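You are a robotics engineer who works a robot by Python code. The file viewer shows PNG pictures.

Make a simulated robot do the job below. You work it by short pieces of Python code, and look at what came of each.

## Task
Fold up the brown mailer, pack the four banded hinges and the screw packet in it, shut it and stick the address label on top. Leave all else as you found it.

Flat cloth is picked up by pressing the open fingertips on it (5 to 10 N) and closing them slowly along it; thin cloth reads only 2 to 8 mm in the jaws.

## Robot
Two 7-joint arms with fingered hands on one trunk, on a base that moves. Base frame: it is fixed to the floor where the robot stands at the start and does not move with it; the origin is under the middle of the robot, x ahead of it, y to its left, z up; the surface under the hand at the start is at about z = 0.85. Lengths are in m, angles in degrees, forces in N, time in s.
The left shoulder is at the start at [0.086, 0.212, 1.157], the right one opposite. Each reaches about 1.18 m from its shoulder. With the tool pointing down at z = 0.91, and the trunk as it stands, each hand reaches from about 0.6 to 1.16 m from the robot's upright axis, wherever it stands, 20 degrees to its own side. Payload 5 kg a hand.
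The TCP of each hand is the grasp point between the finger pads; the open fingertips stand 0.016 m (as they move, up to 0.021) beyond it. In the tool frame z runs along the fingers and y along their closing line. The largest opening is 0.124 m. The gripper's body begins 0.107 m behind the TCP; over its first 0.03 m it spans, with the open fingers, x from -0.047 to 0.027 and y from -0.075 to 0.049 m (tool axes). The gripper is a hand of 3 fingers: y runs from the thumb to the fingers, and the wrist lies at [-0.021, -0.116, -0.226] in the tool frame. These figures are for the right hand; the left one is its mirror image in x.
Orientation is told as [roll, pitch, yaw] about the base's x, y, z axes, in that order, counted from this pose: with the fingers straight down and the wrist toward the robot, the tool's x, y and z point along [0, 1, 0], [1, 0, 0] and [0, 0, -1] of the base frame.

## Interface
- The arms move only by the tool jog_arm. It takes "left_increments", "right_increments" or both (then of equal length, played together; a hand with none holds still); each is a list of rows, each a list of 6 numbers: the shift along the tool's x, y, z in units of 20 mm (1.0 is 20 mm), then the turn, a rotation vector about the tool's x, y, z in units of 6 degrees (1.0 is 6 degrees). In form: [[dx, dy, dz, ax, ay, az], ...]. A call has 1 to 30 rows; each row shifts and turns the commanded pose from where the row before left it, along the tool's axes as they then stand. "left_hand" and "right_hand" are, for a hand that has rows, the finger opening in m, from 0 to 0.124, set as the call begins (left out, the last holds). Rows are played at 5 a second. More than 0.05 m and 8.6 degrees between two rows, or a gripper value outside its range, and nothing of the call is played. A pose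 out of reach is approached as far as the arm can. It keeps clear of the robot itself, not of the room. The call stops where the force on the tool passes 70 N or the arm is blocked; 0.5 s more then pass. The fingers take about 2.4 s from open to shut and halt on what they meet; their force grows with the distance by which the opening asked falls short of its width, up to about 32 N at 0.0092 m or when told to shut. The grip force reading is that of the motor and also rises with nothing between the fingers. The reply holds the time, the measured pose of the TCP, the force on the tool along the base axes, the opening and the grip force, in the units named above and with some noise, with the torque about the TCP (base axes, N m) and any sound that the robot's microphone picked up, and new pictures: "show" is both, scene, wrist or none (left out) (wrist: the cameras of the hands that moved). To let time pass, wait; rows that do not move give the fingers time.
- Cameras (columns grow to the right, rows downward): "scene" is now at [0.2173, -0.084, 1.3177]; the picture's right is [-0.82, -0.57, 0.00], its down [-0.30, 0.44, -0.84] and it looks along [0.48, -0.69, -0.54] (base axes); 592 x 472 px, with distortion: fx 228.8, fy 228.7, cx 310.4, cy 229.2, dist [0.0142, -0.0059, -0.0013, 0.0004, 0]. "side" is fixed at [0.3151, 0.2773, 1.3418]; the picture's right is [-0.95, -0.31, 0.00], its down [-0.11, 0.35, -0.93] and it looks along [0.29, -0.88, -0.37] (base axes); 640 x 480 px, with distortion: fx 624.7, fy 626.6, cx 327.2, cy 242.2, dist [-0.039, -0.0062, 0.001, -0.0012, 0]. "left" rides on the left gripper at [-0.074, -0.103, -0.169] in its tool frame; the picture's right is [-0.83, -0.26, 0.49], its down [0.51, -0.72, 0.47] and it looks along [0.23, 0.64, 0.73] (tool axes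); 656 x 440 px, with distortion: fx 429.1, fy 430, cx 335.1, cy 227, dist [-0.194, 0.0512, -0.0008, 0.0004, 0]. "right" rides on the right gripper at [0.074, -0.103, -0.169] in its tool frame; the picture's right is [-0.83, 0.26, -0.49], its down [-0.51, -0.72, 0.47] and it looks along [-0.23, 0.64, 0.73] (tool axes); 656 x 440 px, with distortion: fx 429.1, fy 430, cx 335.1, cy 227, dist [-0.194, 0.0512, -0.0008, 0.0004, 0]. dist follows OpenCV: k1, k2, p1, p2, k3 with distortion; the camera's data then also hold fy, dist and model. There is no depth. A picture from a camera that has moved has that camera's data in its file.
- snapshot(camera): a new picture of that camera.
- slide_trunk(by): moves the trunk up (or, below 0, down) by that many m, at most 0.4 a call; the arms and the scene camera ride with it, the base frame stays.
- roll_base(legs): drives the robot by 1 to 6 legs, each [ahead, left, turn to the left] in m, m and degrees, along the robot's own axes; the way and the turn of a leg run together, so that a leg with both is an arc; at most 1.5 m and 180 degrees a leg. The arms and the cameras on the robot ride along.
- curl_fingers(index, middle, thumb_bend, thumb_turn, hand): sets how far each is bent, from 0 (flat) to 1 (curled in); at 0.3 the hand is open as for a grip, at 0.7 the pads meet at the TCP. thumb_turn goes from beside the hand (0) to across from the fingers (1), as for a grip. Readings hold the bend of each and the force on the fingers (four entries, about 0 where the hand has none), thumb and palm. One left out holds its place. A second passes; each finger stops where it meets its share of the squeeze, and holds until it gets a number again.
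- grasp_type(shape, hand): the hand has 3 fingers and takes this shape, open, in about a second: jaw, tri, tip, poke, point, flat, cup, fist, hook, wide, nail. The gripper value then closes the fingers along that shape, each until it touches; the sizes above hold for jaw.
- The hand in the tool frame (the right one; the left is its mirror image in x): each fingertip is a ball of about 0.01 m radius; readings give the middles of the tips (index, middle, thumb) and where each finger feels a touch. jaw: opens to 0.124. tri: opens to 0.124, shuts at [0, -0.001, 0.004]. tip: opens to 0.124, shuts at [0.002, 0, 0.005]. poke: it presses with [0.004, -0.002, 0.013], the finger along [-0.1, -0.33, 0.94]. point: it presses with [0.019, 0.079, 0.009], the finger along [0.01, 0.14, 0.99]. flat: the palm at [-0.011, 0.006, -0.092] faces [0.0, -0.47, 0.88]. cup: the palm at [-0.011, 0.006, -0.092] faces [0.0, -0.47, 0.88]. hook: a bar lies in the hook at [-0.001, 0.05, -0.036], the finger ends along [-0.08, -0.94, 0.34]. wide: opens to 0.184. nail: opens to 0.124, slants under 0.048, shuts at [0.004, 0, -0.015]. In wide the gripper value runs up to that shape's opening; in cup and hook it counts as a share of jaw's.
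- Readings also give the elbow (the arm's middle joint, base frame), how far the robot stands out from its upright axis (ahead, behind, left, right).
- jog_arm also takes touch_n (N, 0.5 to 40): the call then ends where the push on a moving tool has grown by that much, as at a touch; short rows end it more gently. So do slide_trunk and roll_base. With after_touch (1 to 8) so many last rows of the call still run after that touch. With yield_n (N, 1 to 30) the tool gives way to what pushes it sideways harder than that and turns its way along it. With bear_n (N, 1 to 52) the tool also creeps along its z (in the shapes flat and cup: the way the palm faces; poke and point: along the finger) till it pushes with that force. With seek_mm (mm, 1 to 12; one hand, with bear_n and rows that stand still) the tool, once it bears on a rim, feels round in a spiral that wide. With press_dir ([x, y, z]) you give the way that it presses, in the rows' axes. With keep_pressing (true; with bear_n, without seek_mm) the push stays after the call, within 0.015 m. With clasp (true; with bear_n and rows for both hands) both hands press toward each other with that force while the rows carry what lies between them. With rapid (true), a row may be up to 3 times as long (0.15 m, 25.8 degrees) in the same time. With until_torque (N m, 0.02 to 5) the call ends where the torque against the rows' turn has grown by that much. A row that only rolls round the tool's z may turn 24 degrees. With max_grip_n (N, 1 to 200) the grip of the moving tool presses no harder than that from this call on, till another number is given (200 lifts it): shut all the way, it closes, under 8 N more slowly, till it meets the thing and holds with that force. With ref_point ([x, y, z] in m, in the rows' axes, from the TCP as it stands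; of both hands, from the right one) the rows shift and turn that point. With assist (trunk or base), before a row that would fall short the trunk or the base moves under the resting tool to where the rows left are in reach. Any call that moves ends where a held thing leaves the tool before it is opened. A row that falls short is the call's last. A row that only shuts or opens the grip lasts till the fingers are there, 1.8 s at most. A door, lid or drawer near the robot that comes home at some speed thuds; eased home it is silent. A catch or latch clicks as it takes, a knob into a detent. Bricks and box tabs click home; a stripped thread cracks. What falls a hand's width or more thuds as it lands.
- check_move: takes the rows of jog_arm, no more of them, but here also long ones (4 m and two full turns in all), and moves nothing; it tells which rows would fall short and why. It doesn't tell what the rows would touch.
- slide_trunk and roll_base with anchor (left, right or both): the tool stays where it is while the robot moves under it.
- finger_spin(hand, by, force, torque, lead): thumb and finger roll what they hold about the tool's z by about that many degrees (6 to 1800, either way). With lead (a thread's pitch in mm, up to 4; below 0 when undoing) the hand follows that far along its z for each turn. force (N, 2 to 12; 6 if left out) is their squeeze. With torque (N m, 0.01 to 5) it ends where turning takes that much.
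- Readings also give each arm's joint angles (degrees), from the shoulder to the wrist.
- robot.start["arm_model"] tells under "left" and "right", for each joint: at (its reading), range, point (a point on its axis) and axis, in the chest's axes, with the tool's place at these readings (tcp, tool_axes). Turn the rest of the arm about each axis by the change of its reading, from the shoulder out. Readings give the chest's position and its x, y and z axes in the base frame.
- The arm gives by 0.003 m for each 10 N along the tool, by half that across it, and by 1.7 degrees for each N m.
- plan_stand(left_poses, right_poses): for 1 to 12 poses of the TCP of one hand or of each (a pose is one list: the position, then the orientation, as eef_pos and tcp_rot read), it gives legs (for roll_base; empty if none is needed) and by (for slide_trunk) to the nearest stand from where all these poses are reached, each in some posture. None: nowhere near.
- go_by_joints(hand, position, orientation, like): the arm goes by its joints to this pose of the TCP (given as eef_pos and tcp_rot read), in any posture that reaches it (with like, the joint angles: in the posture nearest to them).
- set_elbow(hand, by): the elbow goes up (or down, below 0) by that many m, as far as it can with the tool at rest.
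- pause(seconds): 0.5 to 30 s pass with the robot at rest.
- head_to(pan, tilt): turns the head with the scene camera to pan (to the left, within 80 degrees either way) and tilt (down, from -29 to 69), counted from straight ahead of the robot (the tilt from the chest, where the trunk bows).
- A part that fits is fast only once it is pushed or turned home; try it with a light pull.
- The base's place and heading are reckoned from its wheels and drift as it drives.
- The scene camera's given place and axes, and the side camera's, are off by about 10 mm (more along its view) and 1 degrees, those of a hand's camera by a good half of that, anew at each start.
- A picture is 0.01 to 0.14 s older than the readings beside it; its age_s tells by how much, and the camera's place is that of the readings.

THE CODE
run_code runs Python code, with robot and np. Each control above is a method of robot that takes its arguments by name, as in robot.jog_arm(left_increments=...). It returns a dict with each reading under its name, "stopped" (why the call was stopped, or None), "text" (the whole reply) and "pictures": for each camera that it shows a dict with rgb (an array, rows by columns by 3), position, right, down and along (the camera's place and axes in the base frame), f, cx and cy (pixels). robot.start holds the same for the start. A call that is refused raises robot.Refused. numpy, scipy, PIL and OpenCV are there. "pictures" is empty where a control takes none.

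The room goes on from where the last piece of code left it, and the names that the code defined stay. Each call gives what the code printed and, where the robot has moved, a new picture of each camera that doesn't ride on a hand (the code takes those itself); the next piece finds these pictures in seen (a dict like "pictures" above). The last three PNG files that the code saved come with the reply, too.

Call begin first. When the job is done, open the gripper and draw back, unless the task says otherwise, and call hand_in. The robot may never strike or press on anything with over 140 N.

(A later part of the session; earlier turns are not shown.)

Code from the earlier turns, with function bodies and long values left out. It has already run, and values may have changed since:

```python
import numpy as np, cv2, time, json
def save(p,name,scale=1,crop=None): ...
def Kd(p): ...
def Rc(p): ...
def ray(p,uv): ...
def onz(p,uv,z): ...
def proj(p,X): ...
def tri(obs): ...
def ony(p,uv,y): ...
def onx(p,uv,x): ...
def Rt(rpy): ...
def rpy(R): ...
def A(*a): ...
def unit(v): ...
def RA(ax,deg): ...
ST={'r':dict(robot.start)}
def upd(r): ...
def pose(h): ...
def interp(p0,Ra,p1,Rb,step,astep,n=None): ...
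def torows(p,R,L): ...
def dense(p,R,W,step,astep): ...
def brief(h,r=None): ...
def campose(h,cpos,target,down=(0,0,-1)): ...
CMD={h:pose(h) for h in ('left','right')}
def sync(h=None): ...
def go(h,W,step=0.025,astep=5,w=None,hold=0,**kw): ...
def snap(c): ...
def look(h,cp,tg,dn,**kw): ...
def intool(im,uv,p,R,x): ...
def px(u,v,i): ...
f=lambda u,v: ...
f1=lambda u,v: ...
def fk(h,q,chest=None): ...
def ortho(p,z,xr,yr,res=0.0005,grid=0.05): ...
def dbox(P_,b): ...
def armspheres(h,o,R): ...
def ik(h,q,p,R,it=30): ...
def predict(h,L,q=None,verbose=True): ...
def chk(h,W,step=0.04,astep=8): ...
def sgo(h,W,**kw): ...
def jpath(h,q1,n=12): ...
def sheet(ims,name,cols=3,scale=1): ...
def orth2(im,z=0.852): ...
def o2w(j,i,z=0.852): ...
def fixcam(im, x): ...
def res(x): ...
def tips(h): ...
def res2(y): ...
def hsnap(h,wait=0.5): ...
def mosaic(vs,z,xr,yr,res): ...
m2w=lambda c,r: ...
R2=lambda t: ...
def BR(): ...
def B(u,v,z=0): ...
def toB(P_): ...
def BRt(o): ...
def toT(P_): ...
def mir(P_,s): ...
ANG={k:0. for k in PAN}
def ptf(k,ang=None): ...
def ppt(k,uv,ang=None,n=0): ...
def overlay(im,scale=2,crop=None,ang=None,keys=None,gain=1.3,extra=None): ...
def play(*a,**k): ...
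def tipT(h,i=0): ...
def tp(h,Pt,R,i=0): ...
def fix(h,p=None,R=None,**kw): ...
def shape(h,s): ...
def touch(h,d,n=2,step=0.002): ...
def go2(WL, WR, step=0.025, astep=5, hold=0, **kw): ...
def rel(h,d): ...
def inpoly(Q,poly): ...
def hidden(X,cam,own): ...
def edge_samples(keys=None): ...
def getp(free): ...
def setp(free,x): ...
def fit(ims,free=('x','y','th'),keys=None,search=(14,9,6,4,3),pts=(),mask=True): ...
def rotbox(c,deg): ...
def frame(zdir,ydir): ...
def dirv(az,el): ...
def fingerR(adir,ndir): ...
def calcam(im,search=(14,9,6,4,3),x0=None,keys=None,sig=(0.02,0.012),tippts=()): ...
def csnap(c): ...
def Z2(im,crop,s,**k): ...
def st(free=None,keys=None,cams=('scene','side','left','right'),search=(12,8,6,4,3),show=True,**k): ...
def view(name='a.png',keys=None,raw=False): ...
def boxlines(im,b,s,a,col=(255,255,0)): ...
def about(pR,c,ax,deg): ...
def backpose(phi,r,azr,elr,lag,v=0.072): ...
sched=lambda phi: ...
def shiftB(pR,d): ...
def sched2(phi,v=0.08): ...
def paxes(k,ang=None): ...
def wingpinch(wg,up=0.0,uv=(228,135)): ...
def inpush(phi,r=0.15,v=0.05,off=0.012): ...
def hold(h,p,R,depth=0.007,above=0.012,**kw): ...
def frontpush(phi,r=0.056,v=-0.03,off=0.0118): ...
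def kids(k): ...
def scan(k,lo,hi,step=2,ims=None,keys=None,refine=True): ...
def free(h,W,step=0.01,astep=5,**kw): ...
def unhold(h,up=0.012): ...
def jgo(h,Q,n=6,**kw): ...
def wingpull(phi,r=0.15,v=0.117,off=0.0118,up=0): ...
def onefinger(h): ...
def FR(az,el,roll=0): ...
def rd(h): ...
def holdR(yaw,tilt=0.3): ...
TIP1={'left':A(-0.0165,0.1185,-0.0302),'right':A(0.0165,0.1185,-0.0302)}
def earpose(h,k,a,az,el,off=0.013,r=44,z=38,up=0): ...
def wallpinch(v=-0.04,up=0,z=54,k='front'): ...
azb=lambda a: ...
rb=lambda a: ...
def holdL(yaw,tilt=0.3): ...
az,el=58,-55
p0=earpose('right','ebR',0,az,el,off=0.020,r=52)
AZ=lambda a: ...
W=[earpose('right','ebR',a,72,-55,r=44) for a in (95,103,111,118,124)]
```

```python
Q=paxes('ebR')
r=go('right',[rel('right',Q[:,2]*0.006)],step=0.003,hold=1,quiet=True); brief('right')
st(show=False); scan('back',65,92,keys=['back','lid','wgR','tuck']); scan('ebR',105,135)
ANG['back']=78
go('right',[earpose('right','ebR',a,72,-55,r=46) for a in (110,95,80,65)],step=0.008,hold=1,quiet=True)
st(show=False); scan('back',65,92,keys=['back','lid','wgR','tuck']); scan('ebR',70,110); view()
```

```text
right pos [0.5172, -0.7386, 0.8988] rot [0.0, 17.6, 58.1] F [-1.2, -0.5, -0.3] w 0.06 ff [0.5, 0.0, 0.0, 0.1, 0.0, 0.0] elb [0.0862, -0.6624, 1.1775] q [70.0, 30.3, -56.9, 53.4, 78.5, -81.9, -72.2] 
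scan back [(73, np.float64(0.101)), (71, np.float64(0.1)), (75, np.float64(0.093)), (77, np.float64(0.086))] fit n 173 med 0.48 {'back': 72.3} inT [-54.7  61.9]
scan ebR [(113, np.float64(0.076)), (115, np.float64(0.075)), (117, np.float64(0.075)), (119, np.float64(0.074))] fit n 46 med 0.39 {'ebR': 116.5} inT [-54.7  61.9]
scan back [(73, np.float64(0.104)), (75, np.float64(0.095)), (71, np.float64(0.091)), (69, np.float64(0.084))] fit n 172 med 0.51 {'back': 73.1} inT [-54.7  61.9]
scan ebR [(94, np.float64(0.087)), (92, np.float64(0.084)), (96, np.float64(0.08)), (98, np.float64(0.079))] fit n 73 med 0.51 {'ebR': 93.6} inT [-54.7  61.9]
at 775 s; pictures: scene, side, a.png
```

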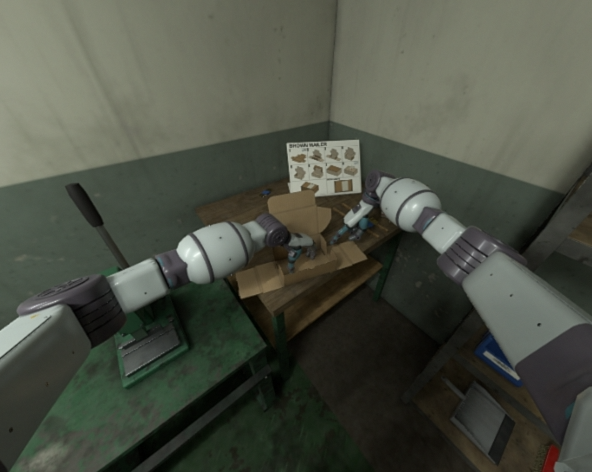

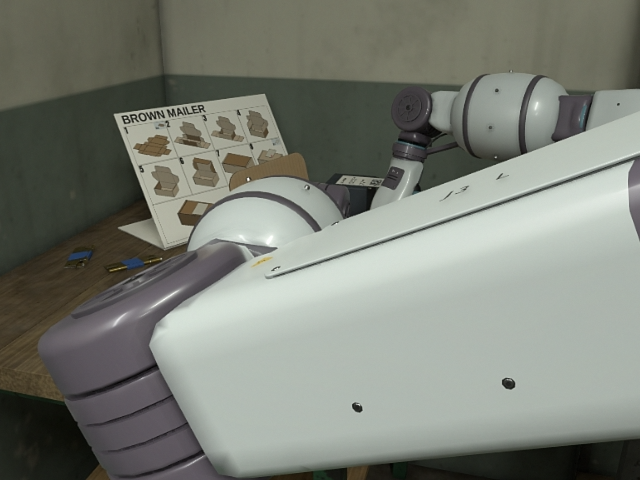

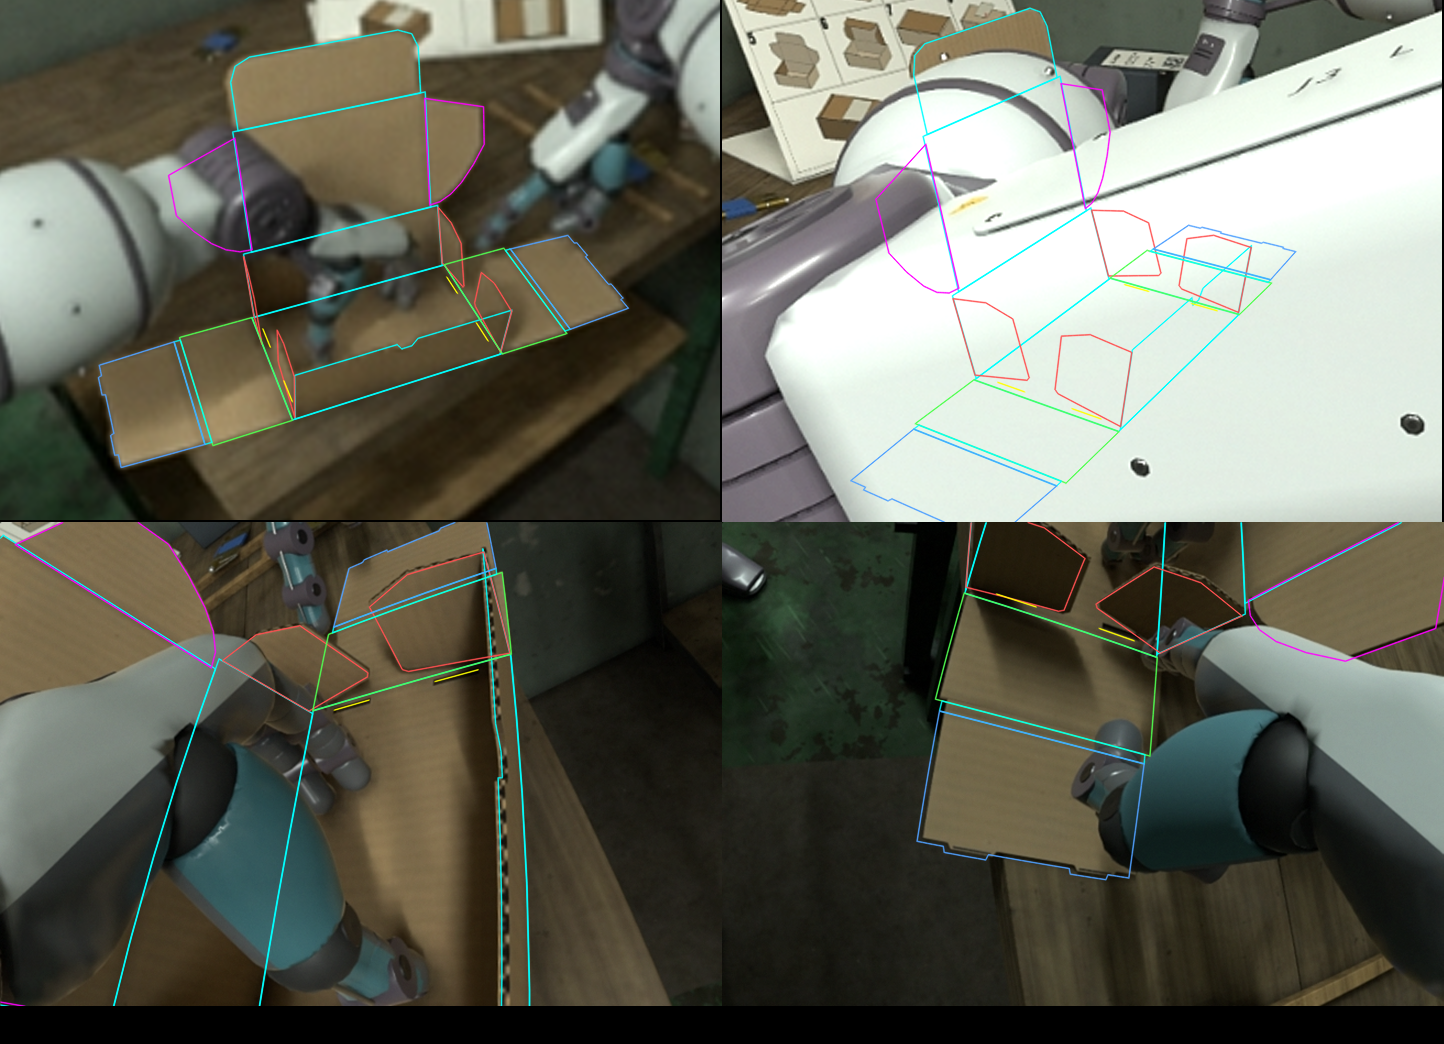

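```python
def backpush(a,az=62,el=-42,v=-99,h=45,off=0.0125):
    return tp('right',ppt('back',(67.3+h,v),dict(ANG,back=a),-off)[0],FR(az,el),TIP1['right'])
for az,el in ((70,-42),(62,-42),(55,-42),(62,-50)):
    p0=backpush(70,az,el,off=0.02)
    W=[shiftB(CMD['right'],(0,-0.03,0.0)),shiftB(p0,(-0.03,-0.05,0)),shiftB(p0,(0,-0.04,0)),p0,backpush(92,az,el)]
    print(az,el,chk('right',W))
```

```text
pred right clear (0.135, 'upper', 'shelf') ikerr 0.0220 q [ 73.  22. -49.  28.  86. -80. -90.] elb [ 0.15 -0.62  1.19]
  CHECK right hand would fall short: row 3, 4 (row 3: the arm is stretched; short by 0.011 m and 3.0 degrees; another posture of the arm reaches the last pose; with assist the robot looks for a place from which the rows are in reach)
right fingertips at the last pose, as now bent (base frame): [[0.611, -0.651, 0.896], [0.566, -0.77, 0.946], [0.56, -0.714, 0.904]]
70 -42 False
  pred right clear (0.131, 'fore', 'shelf') ikerr 0.0001 q [ 68.  28. -49.  44.  86. -76. -75.] elb [ 0.09 -0.65  1.16]
62 -42 True
  pred right clear (0.099, 'fore', 'shelf') ikerr 0.0001 q [ 64.  32. -49.  53.  84. -72. -64.] elb [ 0.06 -0.66  1.15]
55 -42 True
  pred right clear (0.135, 'upper', 'shelf') ikerr 0.0001 q [ 70.  28. -53.  46.  80. -78. -69.] elb [ 0.1  -0.65  1.18]
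62 -50 True
at 775 s; pictures: scene, side
```

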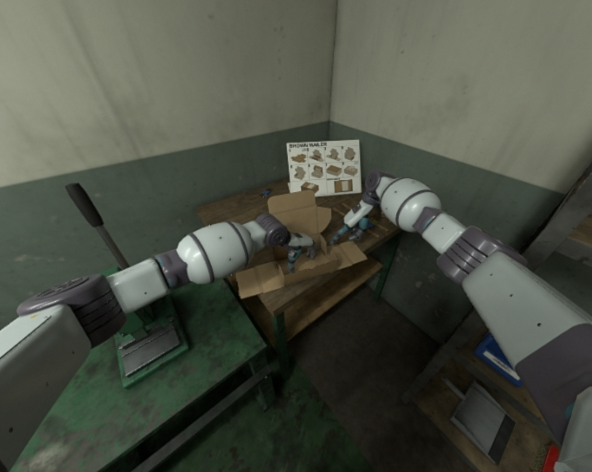

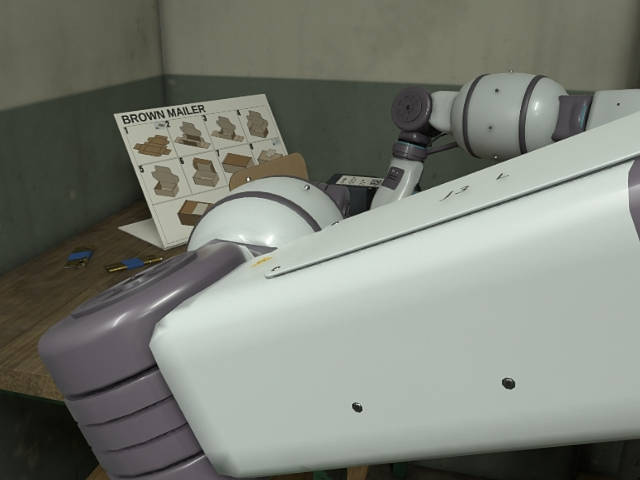

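```python
az,el=62,-42
p0=backpush(70,az,el,off=0.02)
W=[shiftB(CMD['right'],(0,-0.03,0.0)),shiftB(p0,(-0.03,-0.05,0)),shiftB(p0,(0,-0.04,0))]
sgo('right',W,step=0.015,hold=1,quiet=True); fix('right',*W[-1])
go('right',[p0],step=0.008,hold=1,quiet=True); brief('right')
for a in (76,82,88,93):
    r=go('right',[backpush(a,az,el)],step=0.004,hold=1,quiet=True); print(a,r['right_force'],r['right_finger forces'],r['left_force'],r['stopped'],(toB(tips('right'))[0]*1000).round())
st(show=False); scan('back',70,98,keys=['back','lid','wgR','tuck']); view()
```

```text
pred right clear (0.131, 'fore', 'shelf') ikerr 0.0001 q [ 76.  19. -49.  16.  86. -76. -91.] elb [ 0.17 -0.61  1.21]
right pos [0.563, -0.7556, 0.8665] rot [-0.1, 4.3, 47.7] F [-0.8, 0.2, -0.2] w 0.067 ff [0.2, 0.1, 0.1, 0.0, 0.0, 0.1] elb [0.1308, -0.6277, 1.1781] q [70.8, 23.7, -50.5, 33.7, 86.3, -74.5, -79.9] 
76 [-0.8, -1.1, -3.0] [3.3, 0.0, 0.0, 0.0, 0.1, 0.1] [0.4, 0.5, 12.2] None [ 95. -96.  40.]
82 [-0.8, -2.7, -6.9] [7.2, 0.1, 0.0, 0.0, 0.0, 0.0] [1.9, 2.4, 13.6] None [ 88. -99.  41.]
88 [-0.1, -2.2, -3.2] [3.0, 0.0, 0.0, 0.1, 0.0, 0.0] [2.6, 2.0, 13.7] None [ 85. -94.  45.]
93 [0.6, -4.4, -7.0] [10.3, 0.0, 0.0, 0.0, 0.0, 0.0] [-0.6, 1.6, 15.9] None [ 81. -97.  46.]
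scan back [(90, np.float64(0.102)), (88, np.float64(0.096)), (92, np.float64(0.094)), (86, np.float64(0.081))] fit n 178 med 1.00 {'back': 90.0} inT [-54.7  61.9]
at 784 s; pictures: scene, side, a.png
```

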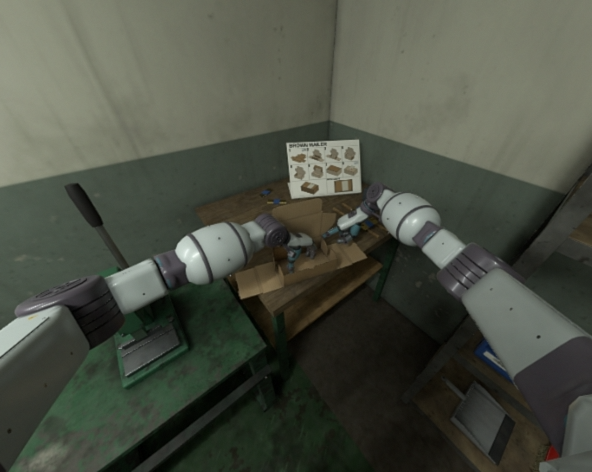

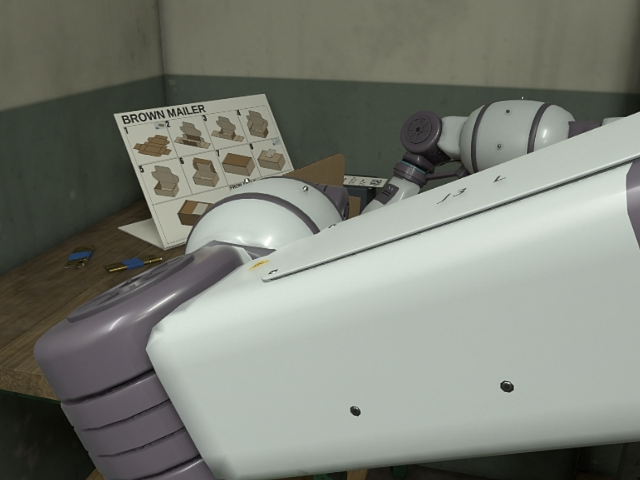

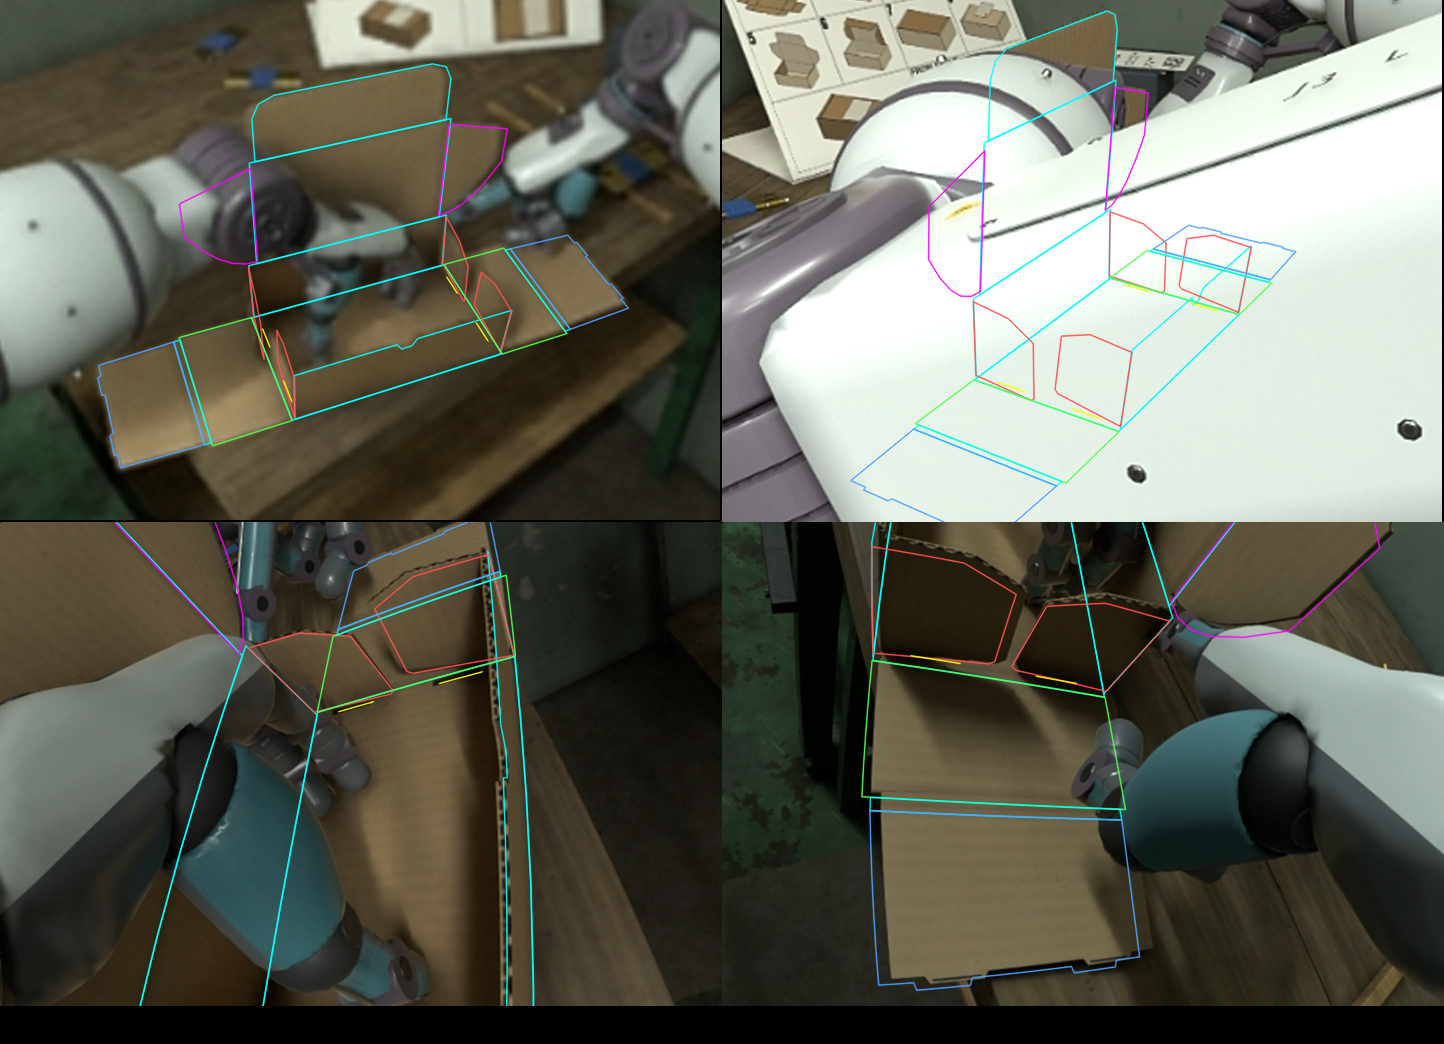

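```python
W=[shiftB(CMD['right'],(0.003,0,-0.008)),shiftB(CMD['right'],(0.008,-0.012,-0.010)),shiftB(CMD['right'],(0.008,-0.05,-0.008))]
for w_ in W:
    r=free('right',[w_],step=0.005,hold=1); print(r['right_force'],r['right_finger forces'],r['left_force'],r['stopped'],(toB(tips('right'))[0]*1000).round())
st(['x','y','th'],['owR','iwR','owL','iwL'],search=(6,4,3),show=False); scan('back',70,98,keys=['back','lid','wgR','tuck']); fit(list(IM.values()),free=['front','efR','ebR','wgR','lid'],keys=['front','efR','ebR','wgR','lid','tuck'],search=(6,4,3)); view()
```

```text
[0.0, -1.8, 0.2] [0.6, 0.1, 0.0, 0.1, 0.0, 0.0] [0.9, 2.0, 12.6] None [ 85. -94.  42.]
[0.1, -0.6, -0.1] [0.1, 0.0, 0.1, 0.1, 0.1, 0.1] [1.3, 0.5, 12.6] None [  86. -109.   35.]
[0.3, 0.3, 0.4] [0.0, 0.0, 0.0, 0.0, 0.0, 0.0] [2.6, 0.7, 12.9] None [  85. -148.   38.]
fit n 188 med 0.23 {'x': 559.0, 'y': -534.3, 'th': -13.5} inT [-52.7  62.2]
scan back [(88, np.float64(0.107)), (86, np.float64(0.099)), (90, np.float64(0.09)), (84, np.float64(0.086))] fit n 166 med 0.50 {'back': 87.5} inT [-52.7  62.2]
fit n 397 med 0.50 {'front': 83.4, 'efR': 87.9, 'ebR': 93.7, 'wgR': 1.5, 'lid': 3.4} inT [-52.7  62.2]
at 789 s; pictures: scene, side, a.png
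```

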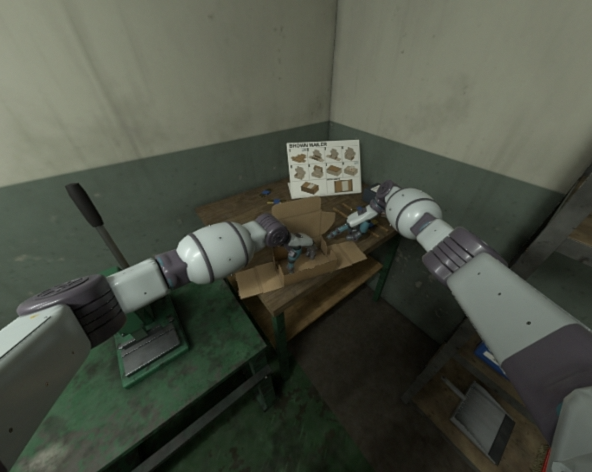

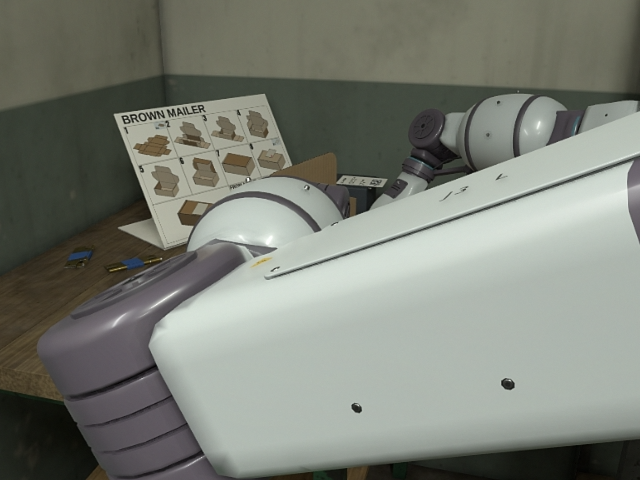

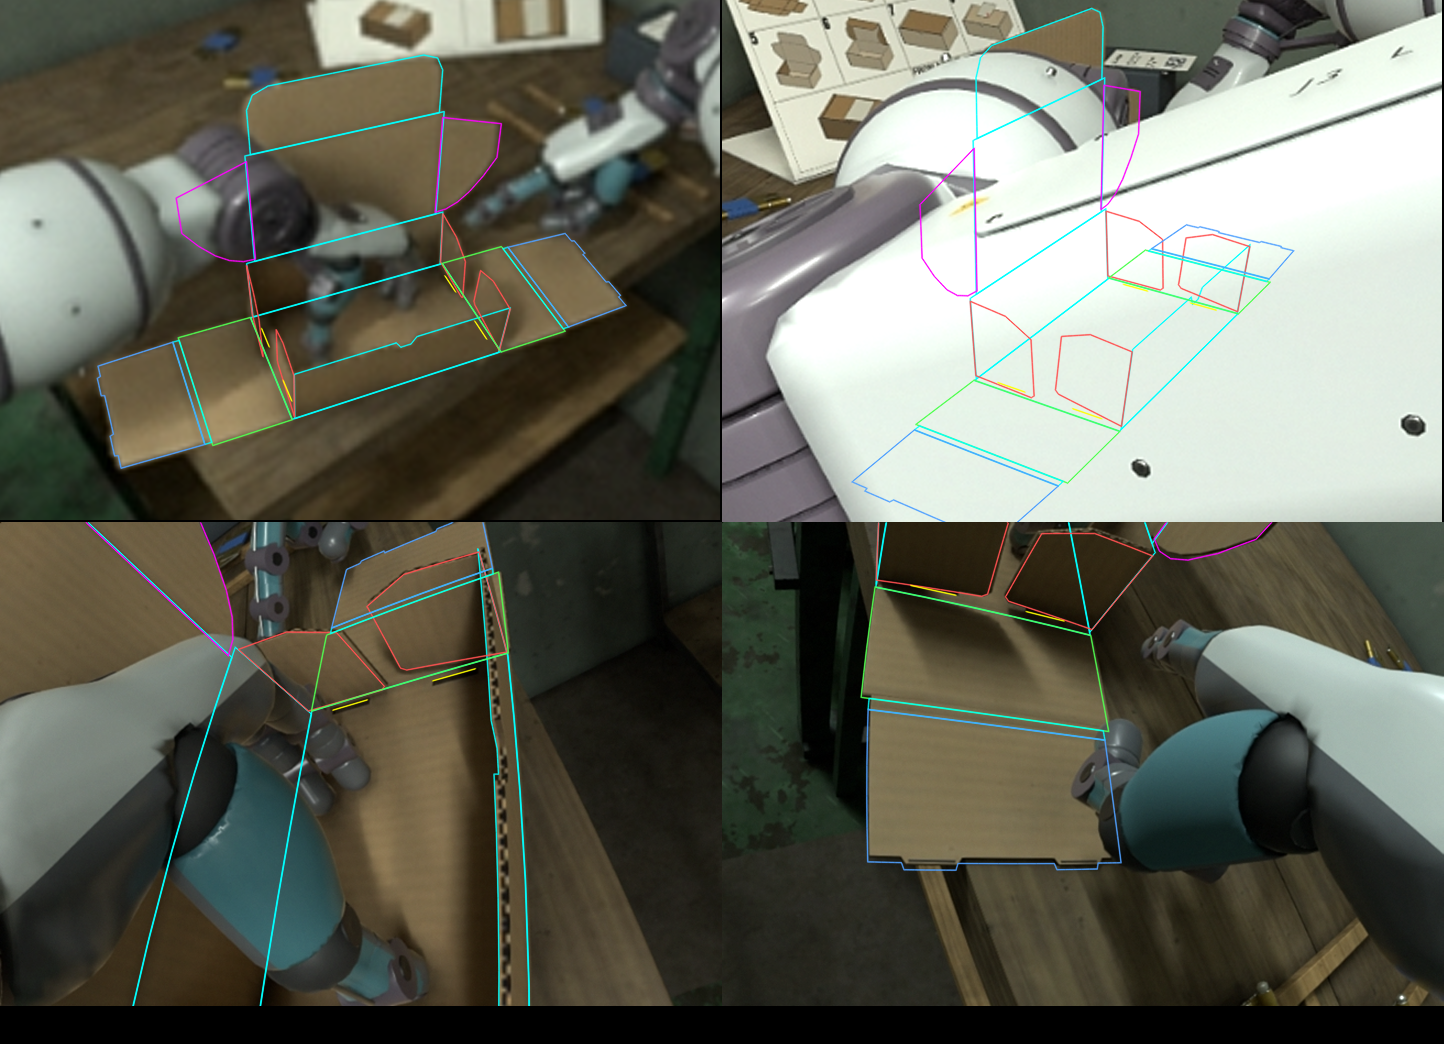

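```python
def fpush(a,az=45,el=-42,v=-70,h=55,off=0.0125):
    return tp('right',ppt('front',(-67.3-h,v),dict(ANG,front=a),-off)[0],FR(az,el),TIP1['right'])
for az in (62,50,40):
    p0=fpush(80,az,off=0.025)
    W=[shiftB(CMD['right'],(-0.02,-0.01,0.03)),shiftB(p0,(0,-0.08,0.02)),p0,fpush(93,az)]
    print(az,chk('right',W))
```

```text
pred right clear (0.003, 'fore', 'shelf') ikerr 0.0001 q [ 51.  47. -46.  83.  87. -72. -59.] elb [-0.09 -0.7   1.13]
62 False
  pred right clear (-0.007, 'fore', 'shelf') ikerr 0.0000 q [ 47.  51. -46.  91.  82. -65. -43.] elb [-0.13 -0.7   1.14]
50 False
  pred right clear (-0.005, 'fore', 'shelf') ikerr 0.0000 q [ 44.  54. -46.  98.  76. -60. -28.] elb [-0.15 -0.71  1.14]
40 False
at 789 s; pictures: scene, side
```

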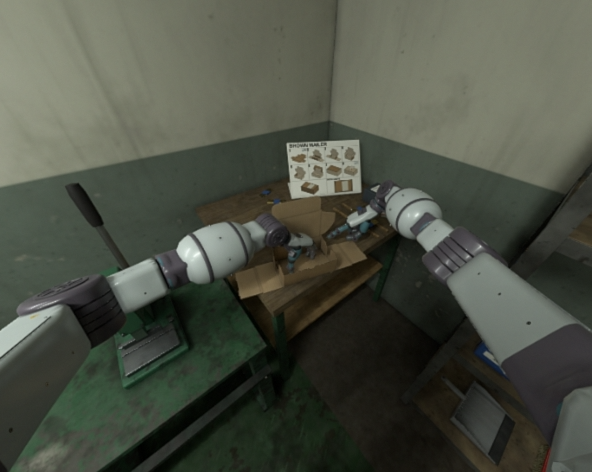

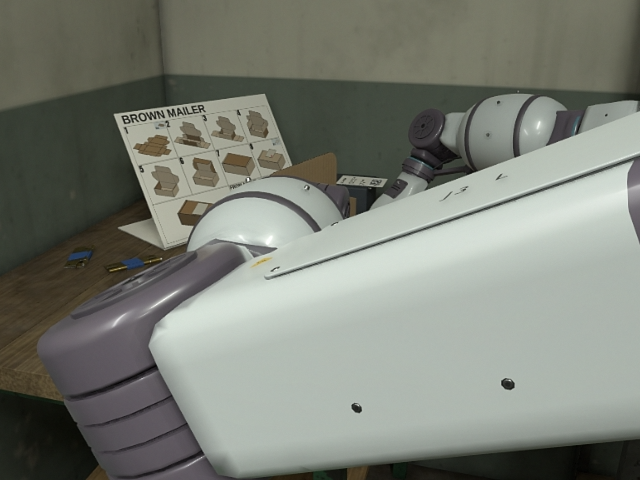

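```python
import io,contextlib
def pr(h,W,q=None,st0=None):
    with contextlib.redirect_stdout(io.StringIO()):
        b,e,q,_=predict(h,dense(*(st0 or CMD[h]),W,0.03,6),q)
    o=fk(h,q)[0]
    return b,round(e,4),np.round(q).tolist(),o[3].round(2).tolist()
print(ST['r']['text'][-1500:])
for az,el in ((20,-55),(10,-45),(0,-45),(0,-35)):
    p0=fpush(80,az,el,off=0.025)
    a1=tp('right',B(0.02,-0.15,0.11),FR(55,-55),TIP1['right'])
    a2=tp('right',B(-0.03,-0.07,0.12),FR(az+5,-55),TIP1['right'])
    W=[shiftB(CMD['right'],(-0.04,-0.01,0.01)),a1,a2,shiftB(p0,(0,0,0.06)),p0,fpush(93,az,el)]
    print(az,el,pr('right',W))
    sc=tp('right',B(-0.05,-0.245,-0.015),FR(az,el),TIP1['right'])
    print('    scoop',pr('right',W+[p0,shiftB(sc,(-0.03,0,0.05)),sc]))
```

```text
t: 789.1
left_eef_pos: [0.564, -0.5242, 0.8686]
left_tcp_rot: [0.2, -0.2, -79.3]
left_force: [2.6, 0.7, 12.9]
left_wrist_torque: [-0.17, -0.06, 0.03]
left_grip_width: 0.0864
left_grip_force: 0.7
left_shape: jaw
left_bend: [0.41, 0.43, 0.42, 0.99]
left_finger forces: [2.9, 5.5, 0.0, 0.0, 4.3, 0.1]
left_fingertips: [[-0.0082, 0.0533, 0.005], [0.0162, 0.0511, 0.0038], [0.0005, -0.0545, 0.0037]]
left_touch: [[-0.0142, 0.0593, 0.0146], [0.0105, 0.0525, 0.015], [-0.0063, -0.0623, 0.0146]]
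left_joint angles: [69.1, 22.7, -78.0, 79.2, 59.1, -47.6, 6.1]
left_elbow: [0.4825, 0.0252, 1.1477]
right_eef_pos: [0.5353, -0.7997, 0.8681]
right_tcp_rot: [-0.2, 4.0, 48.0]
right_force: [0.3, 0.3, 0.4]
right_wrist_torque: [-0.01, 0.02, 0.01]
right_grip_width: 0.0674
right_grip_force: 0.1
right_shape: fingers
right_bend: [0.0, 1.0, 0.99, 0.87]
right_finger forces: [0.0, 0.0, 0.0, 0.0, 0.0, 0.0]
right_fingertips: [[0.0168, 0.1191, -0.03], [-0.0141, -0.0094, -0.07], [0.0231, 0.0358, -0.0322]]
right_joint angles: [71.9, 24.8, -48.4, 28.6, 86.5, -76.8, -85.8]
right_elbow: [0.1312, -0.6399, 1.1883]
right joints allow a turn about the tool's z of: [190.0, 0.0]
trunk travel left (down, up): [-0.554, 0.009]
robot x, y, heading: [-0.0502, -0.0981, -28.6]
stands out: [0.902, 0.26, 0.453, 0.532]
chest position: [-0.0588, -0.0903, 1.3743]
chest axes: [[0.8656, -0.4755, -0.1567], [0.4814, 0.8765, -0.0003], [0.1375, -0.0752, 0.9876]]
head pan, tilt: [-8.1, 39.9]
20 -55 ((0.058, 'upper', 'shelf'), np.float64(0.0001), [51.0, 54.0, -53.0, 106.0, 61.0, -73.0, 8.0], [-0.13, -0.72, 1.16])
    scoop ((-0.013, 'fore', 'shelf'), np.float64(0.0001), [51.0, 54.0, -51.0, 82.0, 71.0, -64.0, -17.0], [-0.13, -0.72, 1.16])
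10 -45 ((0.059, 'fore', 'shelf'), np.float64(0.0001), [43.0, 57.0, -51.0, 113.0, 49.0, -62.0, 23.0], [-0.17, -0.71, 1.15])
    scoop ((-0.007, 'fore', 'shelf'), np.float64(0.0001), [44.0, 59.0, -51.0, 89.0, 66.0, -49.0, -2.0], [-0.18, -0.71, 1.16])
0 -45 ((0.06, 'fore', 'shelf'), np.float64(0.0001), [43.0, 56.0, -53.0, 116.0, 41.0, -67.0, 38.0], [-0.17, -0.7, 1.14])
    scoop ((0.017, 'fore', 'shelf'), np.float64(0.0001), [43.0, 59.0, -52.0, 94.0, 55.0, -50.0, 17.0], [-0.19, -0.71, 1.16])
0 -35 ((0.06, 'fore', 'shelf'), np.float64(0.0001), [36.0, 57.0, -51.0, 118.0, 30.0, -56.0, 43.0], [-0.2, -0.7, 1.13])
    scoop ((0.023, 'fore', 'shelf'), np.float64(0.0001), [39.0, 61.0, -54.0, 95.0, 47.0, -36.0, 23.0], [-0.21, -0.71, 1.16])
at 789 s; pictures: none, as the robot has not moved
```

```python
am=robot.start['arm_model']['right']
print([j['range'] for j in am['joints']] if 'joints' in am else am)
for az in (90,80,70):
  for pit,P_ in ((-35,(0,-0.09,0.07)),(-10,(0,-0.095,0.05)),(8,(0,-0.105,0.03))):
    print(az,pit,pr('right',[(B(*P_),BRt((0,pit,az)))]))
```

```text
{'at': [11.68, 69.45, 68.7, 127.55, 86.93, -103.74, 18.69], 'range': [[-66.0, 170.0], [-23.0, 147.0], [-147.0, 147.0], [2.0, 144.0], [-164.0, 164.0], [-115.0, 115.0], [-172.0, 172.0]], 'point': [[0.02, -0.128, 0.0], [0.02, -0.2117, 0.0], [0.0302, -0.3461, -0.0493], [0.0604, -0.6715, -0.1311], [0.0803, -0.6613, 0.013], [0.1099, -0.5677, 0.2968], [0.1614, -0.5677, 0.2776]], 'axis': [[0.0, -1.0, 0.0], [-0.9793, 0.0, -0.2025], [0.0711, -0.9364, -0.3437], [-0.9813, -0.1275, 0.1444], [0.0986, 0.3114, 0.9451], [0.1126, -0.9472, 0.3004], [0.937, 0.0007, -0.3492]], 'slides': [False, False, False, False, False, False, False], 'tcp': [0.3288, -0.5462, 0.169], 'tool_axes': [[-0.0007, 1.0, 0.0], [0.8428, 0.0006, 0.5382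], [0.5382, 0.0004, -0.8428]]}
90 -35 ((0.128, 'wrist', 'table'), np.float64(0.0001), [70.0, 17.0, -36.0, 19.0, 108.0, -104.0, -110.0], [0.17, -0.59, 1.17])
90 -10 ((0.149, 'fore', 'shelf'), np.float64(0.0), [65.0, 25.0, -46.0, 47.0, 96.0, -91.0, -94.0], [0.11, -0.62, 1.14])
90 8 ((0.147, 'upper', 'shelf'), np.float64(0.0), [66.0, 26.0, -54.0, 56.0, 85.0, -86.0, -86.0], [0.1, -0.63, 1.15])
80 -35 ((0.128, 'wrist', 'table'), np.float64(0.0), [60.0, 24.0, -33.0, 41.0, 111.0, -92.0, -97.0], [0.09, -0.61, 1.11])
80 -10 ((0.139, 'fore', 'shelf'), np.float64(0.0001), [62.0, 28.0, -44.0, 55.0, 96.0, -84.0, -84.0], [0.08, -0.64, 1.13])
80 8 ((0.141, 'upper', 'shelf'), np.float64(0.0001), [65.0, 28.0, -54.0, 60.0, 83.0, -82.0, -75.0], [0.09, -0.64, 1.14])
70 -35 ((0.113, 'fore', 'shelf'), np.float64(0.0001), [53.0, 28.0, -31.0, 54.0, 112.0, -80.0, -89.0], [0.04, -0.62, 1.08])
70 -10 ((0.127, 'fore', 'shelf'), np.float64(0.0001), [58.0, 31.0, -43.0, 62.0, 95.0, -76.0, -74.0], [0.04, -0.65, 1.12])
70 8 ((0.136, 'upper', 'shelf'), np.float64(0.0001), [63.0, 30.0, -53.0, 64.0, 82.0, -77.0, -65.0], [0.07, -0.65, 1.14])
at 789 s; pictures: none, as the robot has not moved
```

```python
a1=tp('right',B(0.02,-0.15,0.11),FR(55,-55),TIP1['right'])
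a2=tp('right',B(-0.06,-0.09,0.12),FR(10,-50),TIP1['right'])
sgo('right',[shiftB(CMD['right'],(-0.04,-0.01,0.01)),a1,a2],step=0.02,hold=1,quiet=True); brief('right')
unhold('left',0.012)
go('left',[rel('left',(0,0,0))],w=0.04,hold=6,quiet=True)
print(pr('left',[(B(-0.002,0.040,0.03),holdL(-70))]))
hold('left',B(-0.002,0.040,0.018),holdL(-70),depth=0.008,step=0.008)
st(['x','y','th'],['owR','iwR','owL','iwL'],search=(6,4,3))
```

```text
pred right clear (0.049, 'fore', 'shelf') ikerr 0.0001 q [ 51.  56. -49. 111.  58. -74.  20.] elb [-0.14 -0.72  1.17]
right pos [0.3556, -0.6136, 0.9687] rot [-0.2, 12.1, -3.6] F [-0.1, 0.4, -0.2] w 0.0672 ff [0.1, 0.1, 0.0, 0.2, 0.0, 0.1] elb [-0.1441, -0.7239, 1.1795] q [52.2, 56.8, -51.2, 111.9, 58.3, -72.7, 21.1] 
((0.121, 'fore', 'ram'), np.float64(0.0), [70.0, 26.0, -78.0, 82.0, 65.0, -49.0, -0.0], [0.49, 0.05, 1.16])
hold left [1.54, 0.65, 14.05] [7.8, 1.1, 0.0, 0.0, 4.8, 0.1] [[1.0, 11.0, 13.0], [23.0, 18.0, 13.0], [-12.0, 70.0, 15.0]]
fit n 154 med 0.46 {'x': 558.7, 'y': -535.5, 'th': -13.6} inT [-53.1  60.9]
at 804 s; pictures: scene, side, a.png
```

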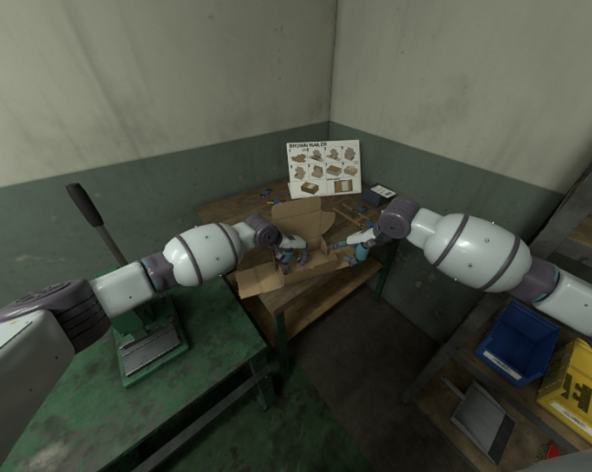

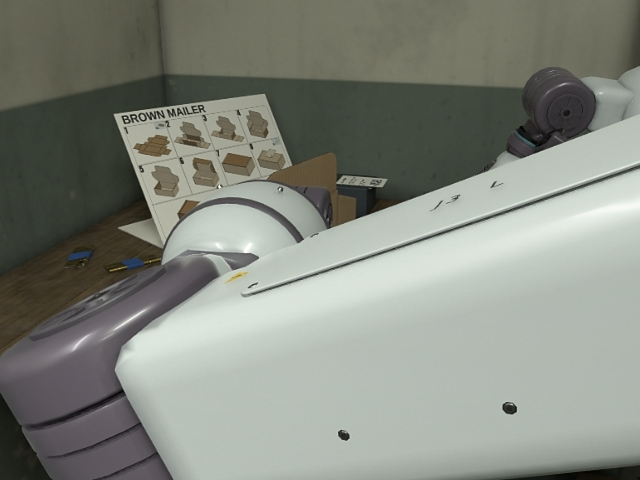

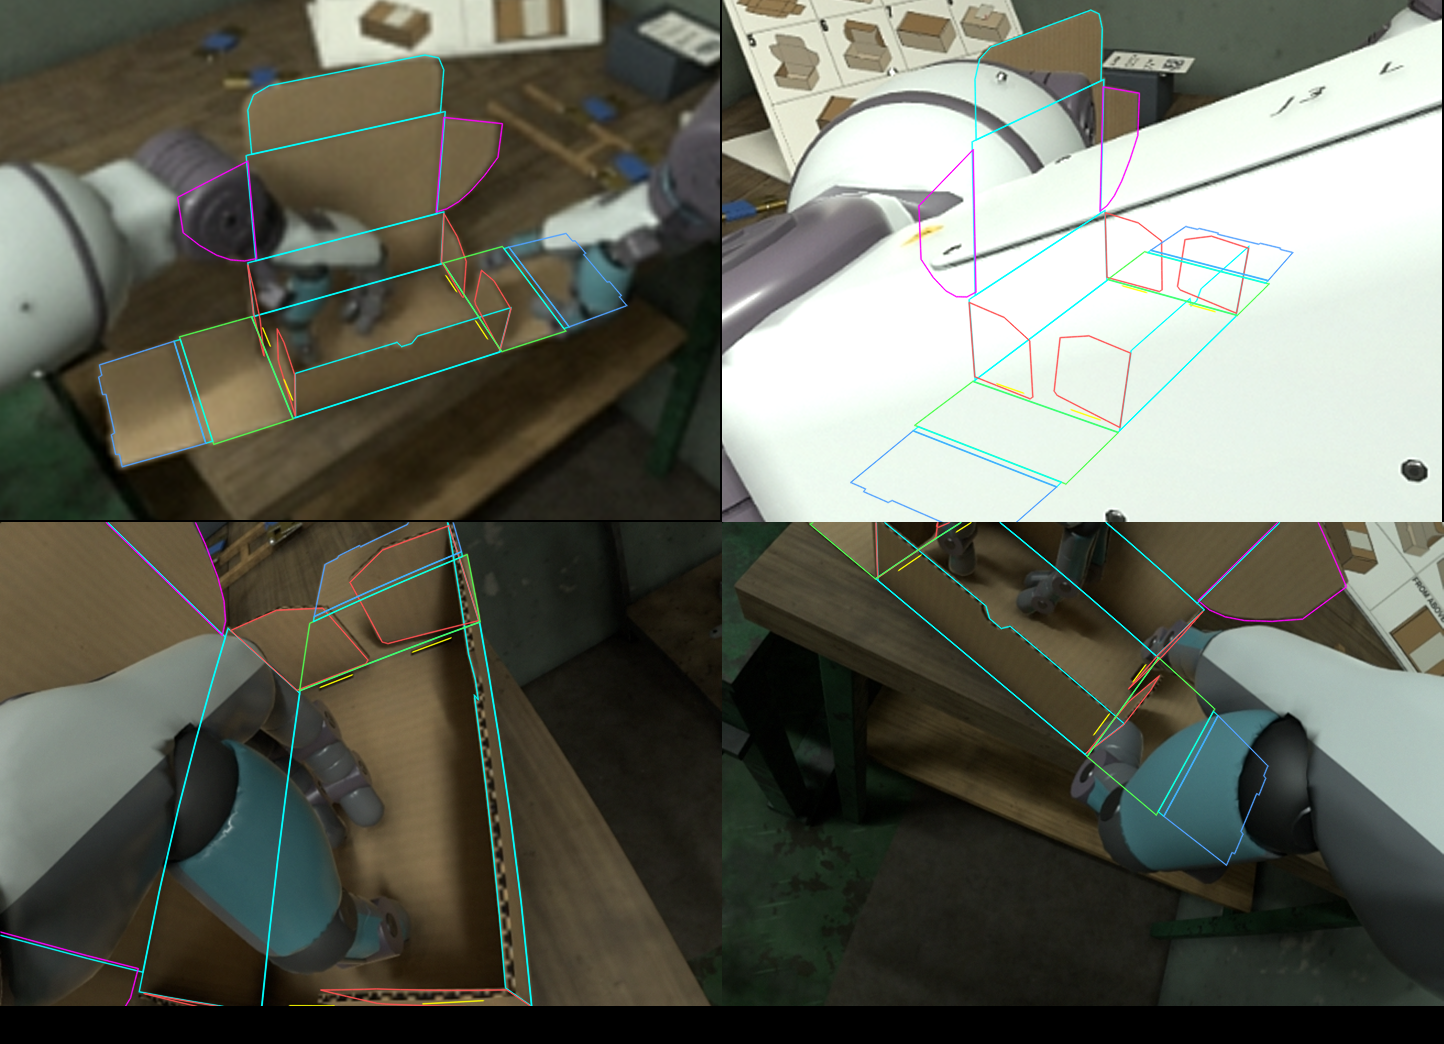

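```python
upd(robot.set_elbow(hand='right',by=-0.05)); brief('right'); sync('right')
for az,el in ((10,-45),(0,-35),(15,-35)):
    p0=fpush(80,az,el,off=0.025)
    W=[shiftB(p0,(0,0,0.06)),p0,fpush(93,az,el)]
    print(az,el,pr('right',W))
    sc=tp('right',B(-0.05,-0.245,-0.015),FR(az,el),TIP1['right'])
    print('    scoop',pr('right',W+[p0,shiftB(sc,(-0.03,0,0.05)),sc]))
```

```text
right pos [0.3563, -0.6151, 0.9684] rot [0.0, 12.3, -3.5] F [-0.2, 0.1, 0.5] w 0.0672 ff [0.0, 0.0, 0.0, 0.0, 0.1, 0.0] elb [-0.1406, -0.7046, 1.1389] q [45.2, 52.8, -41.1, 111.8, 55.6, -78.0, 17.5] 
10 -45 ((0.08, 'upper', 'shelf'), np.float64(0.0), [36.0, 53.0, -42.0, 113.0, 48.0, -67.0, 19.0], [-0.18, -0.69, 1.11])
    scoop ((-0.002, 'fore', 'shelf'), np.float64(0.0), [37.0, 56.0, -41.0, 89.0, 62.0, -54.0, -5.0], [-0.19, -0.7, 1.13])
0 -35 ((0.082, 'upper', 'shelf'), np.float64(0.0), [28.0, 53.0, -40.0, 118.0, 30.0, -60.0, 36.0], [-0.21, -0.67, 1.09])
    scoop ((0.03, 'fore', 'shelf'), np.float64(0.0), [31.0, 58.0, -41.0, 95.0, 47.0, -40.0, 17.0], [-0.22, -0.69, 1.13])
15 -35 ((0.08, 'upper', 'shelf'), np.float64(0.0), [30.0, 56.0, -40.0, 112.0, 48.0, -51.0, 12.0], [-0.21, -0.68, 1.11])
    scoop ((-0.014, 'fore', 'shelf'), np.float64(0.0), [34.0, 57.0, -41.0, 87.0, 73.0, -40.0, -19.0], [-0.21, -0.7, 1.13])
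at 805 s; pictures: scene, side
```

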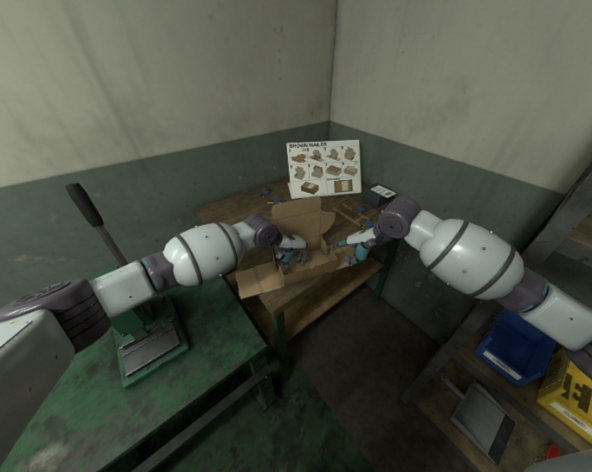

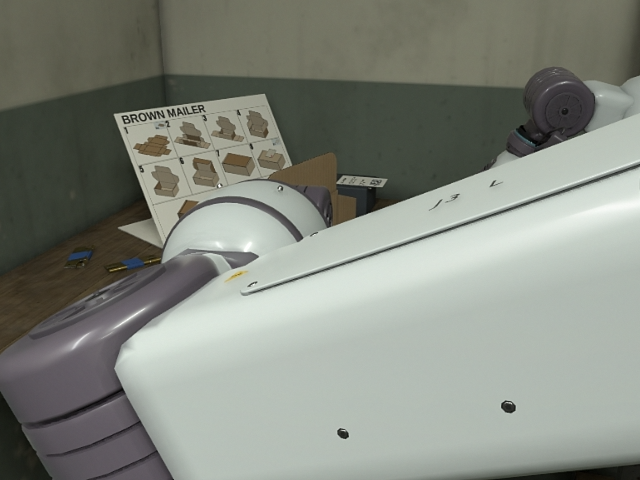

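```python
az,el=5,-45
p0=fpush(80,az,el,off=0.025)
sgo('right',[shiftB(p0,(-0.005,0,0.06)),p0],step=0.015,hold=1,quiet=True); fix('right',*p0)
for a in (82,87,91,94):
    r=go('right',[fpush(a,az,el,off=0.0145)],step=0.004,hold=1,quiet=True); print(a,r['right_force'],r['right_finger forces'],r['left_force'],r['stopped'],(toB(tips('right'))[0]*1000).round())
    if r['right_finger forces'][0]>6: break
st(show=False); scan('front',78,98,keys=['front','efR','efL'])
go('right',[p0],step=0.008,hold=1,quiet=True)
st(show=False); scan('front',78,98,keys=['front','efR','efL']); view()
```

```text
pred right clear (0.081, 'upper', 'shelf') ikerr 0.0000 q [ 33.  55. -42. 117.  43. -67.  28.] elb [-0.2  -0.69  1.12]
82 [-0.2, 0.4, -0.2] [0.0, 0.0, 0.0, 0.0, 0.1, 0.0] [0.0, 0.0, 11.0] None [-88. -71.  51.]
87 [-0.2, 0.6, -0.7] [0.1, 0.0, 0.1, 0.0, 0.1, 0.0] [0.4, 0.6, 12.2] None [-83. -71.  53.]
91 [-0.2, 0.6, 0.5] [0.7, 0.1, 0.0, 0.0, 0.1, 0.1] [-0.1, 0.8, 12.1] None [-79. -71.  58.]
94 [-2.5, -0.1, -0.7] [2.3, 0.0, 0.0, 0.0, 0.0, 0.0] [-0.2, 2.0, 11.3] None [-80. -74.  53.]
scan front [(92, np.float64(0.08)), (94, np.float64(0.08)), (90, np.float64(0.079)), (96, np.float64(0.076))] fit n 250 med 1.00 {'front': 92.1} inT [-53.1  60.9]
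scan front [(92, np.float64(0.082)), (90, np.float64(0.08)), (94, np.float64(0.08)), (96, np.float64(0.076))] fit n 256 med 0.99 {'front': 92.1} inT [-53.1  60.9]
at 814 s; pictures: scene, side, a.png
```

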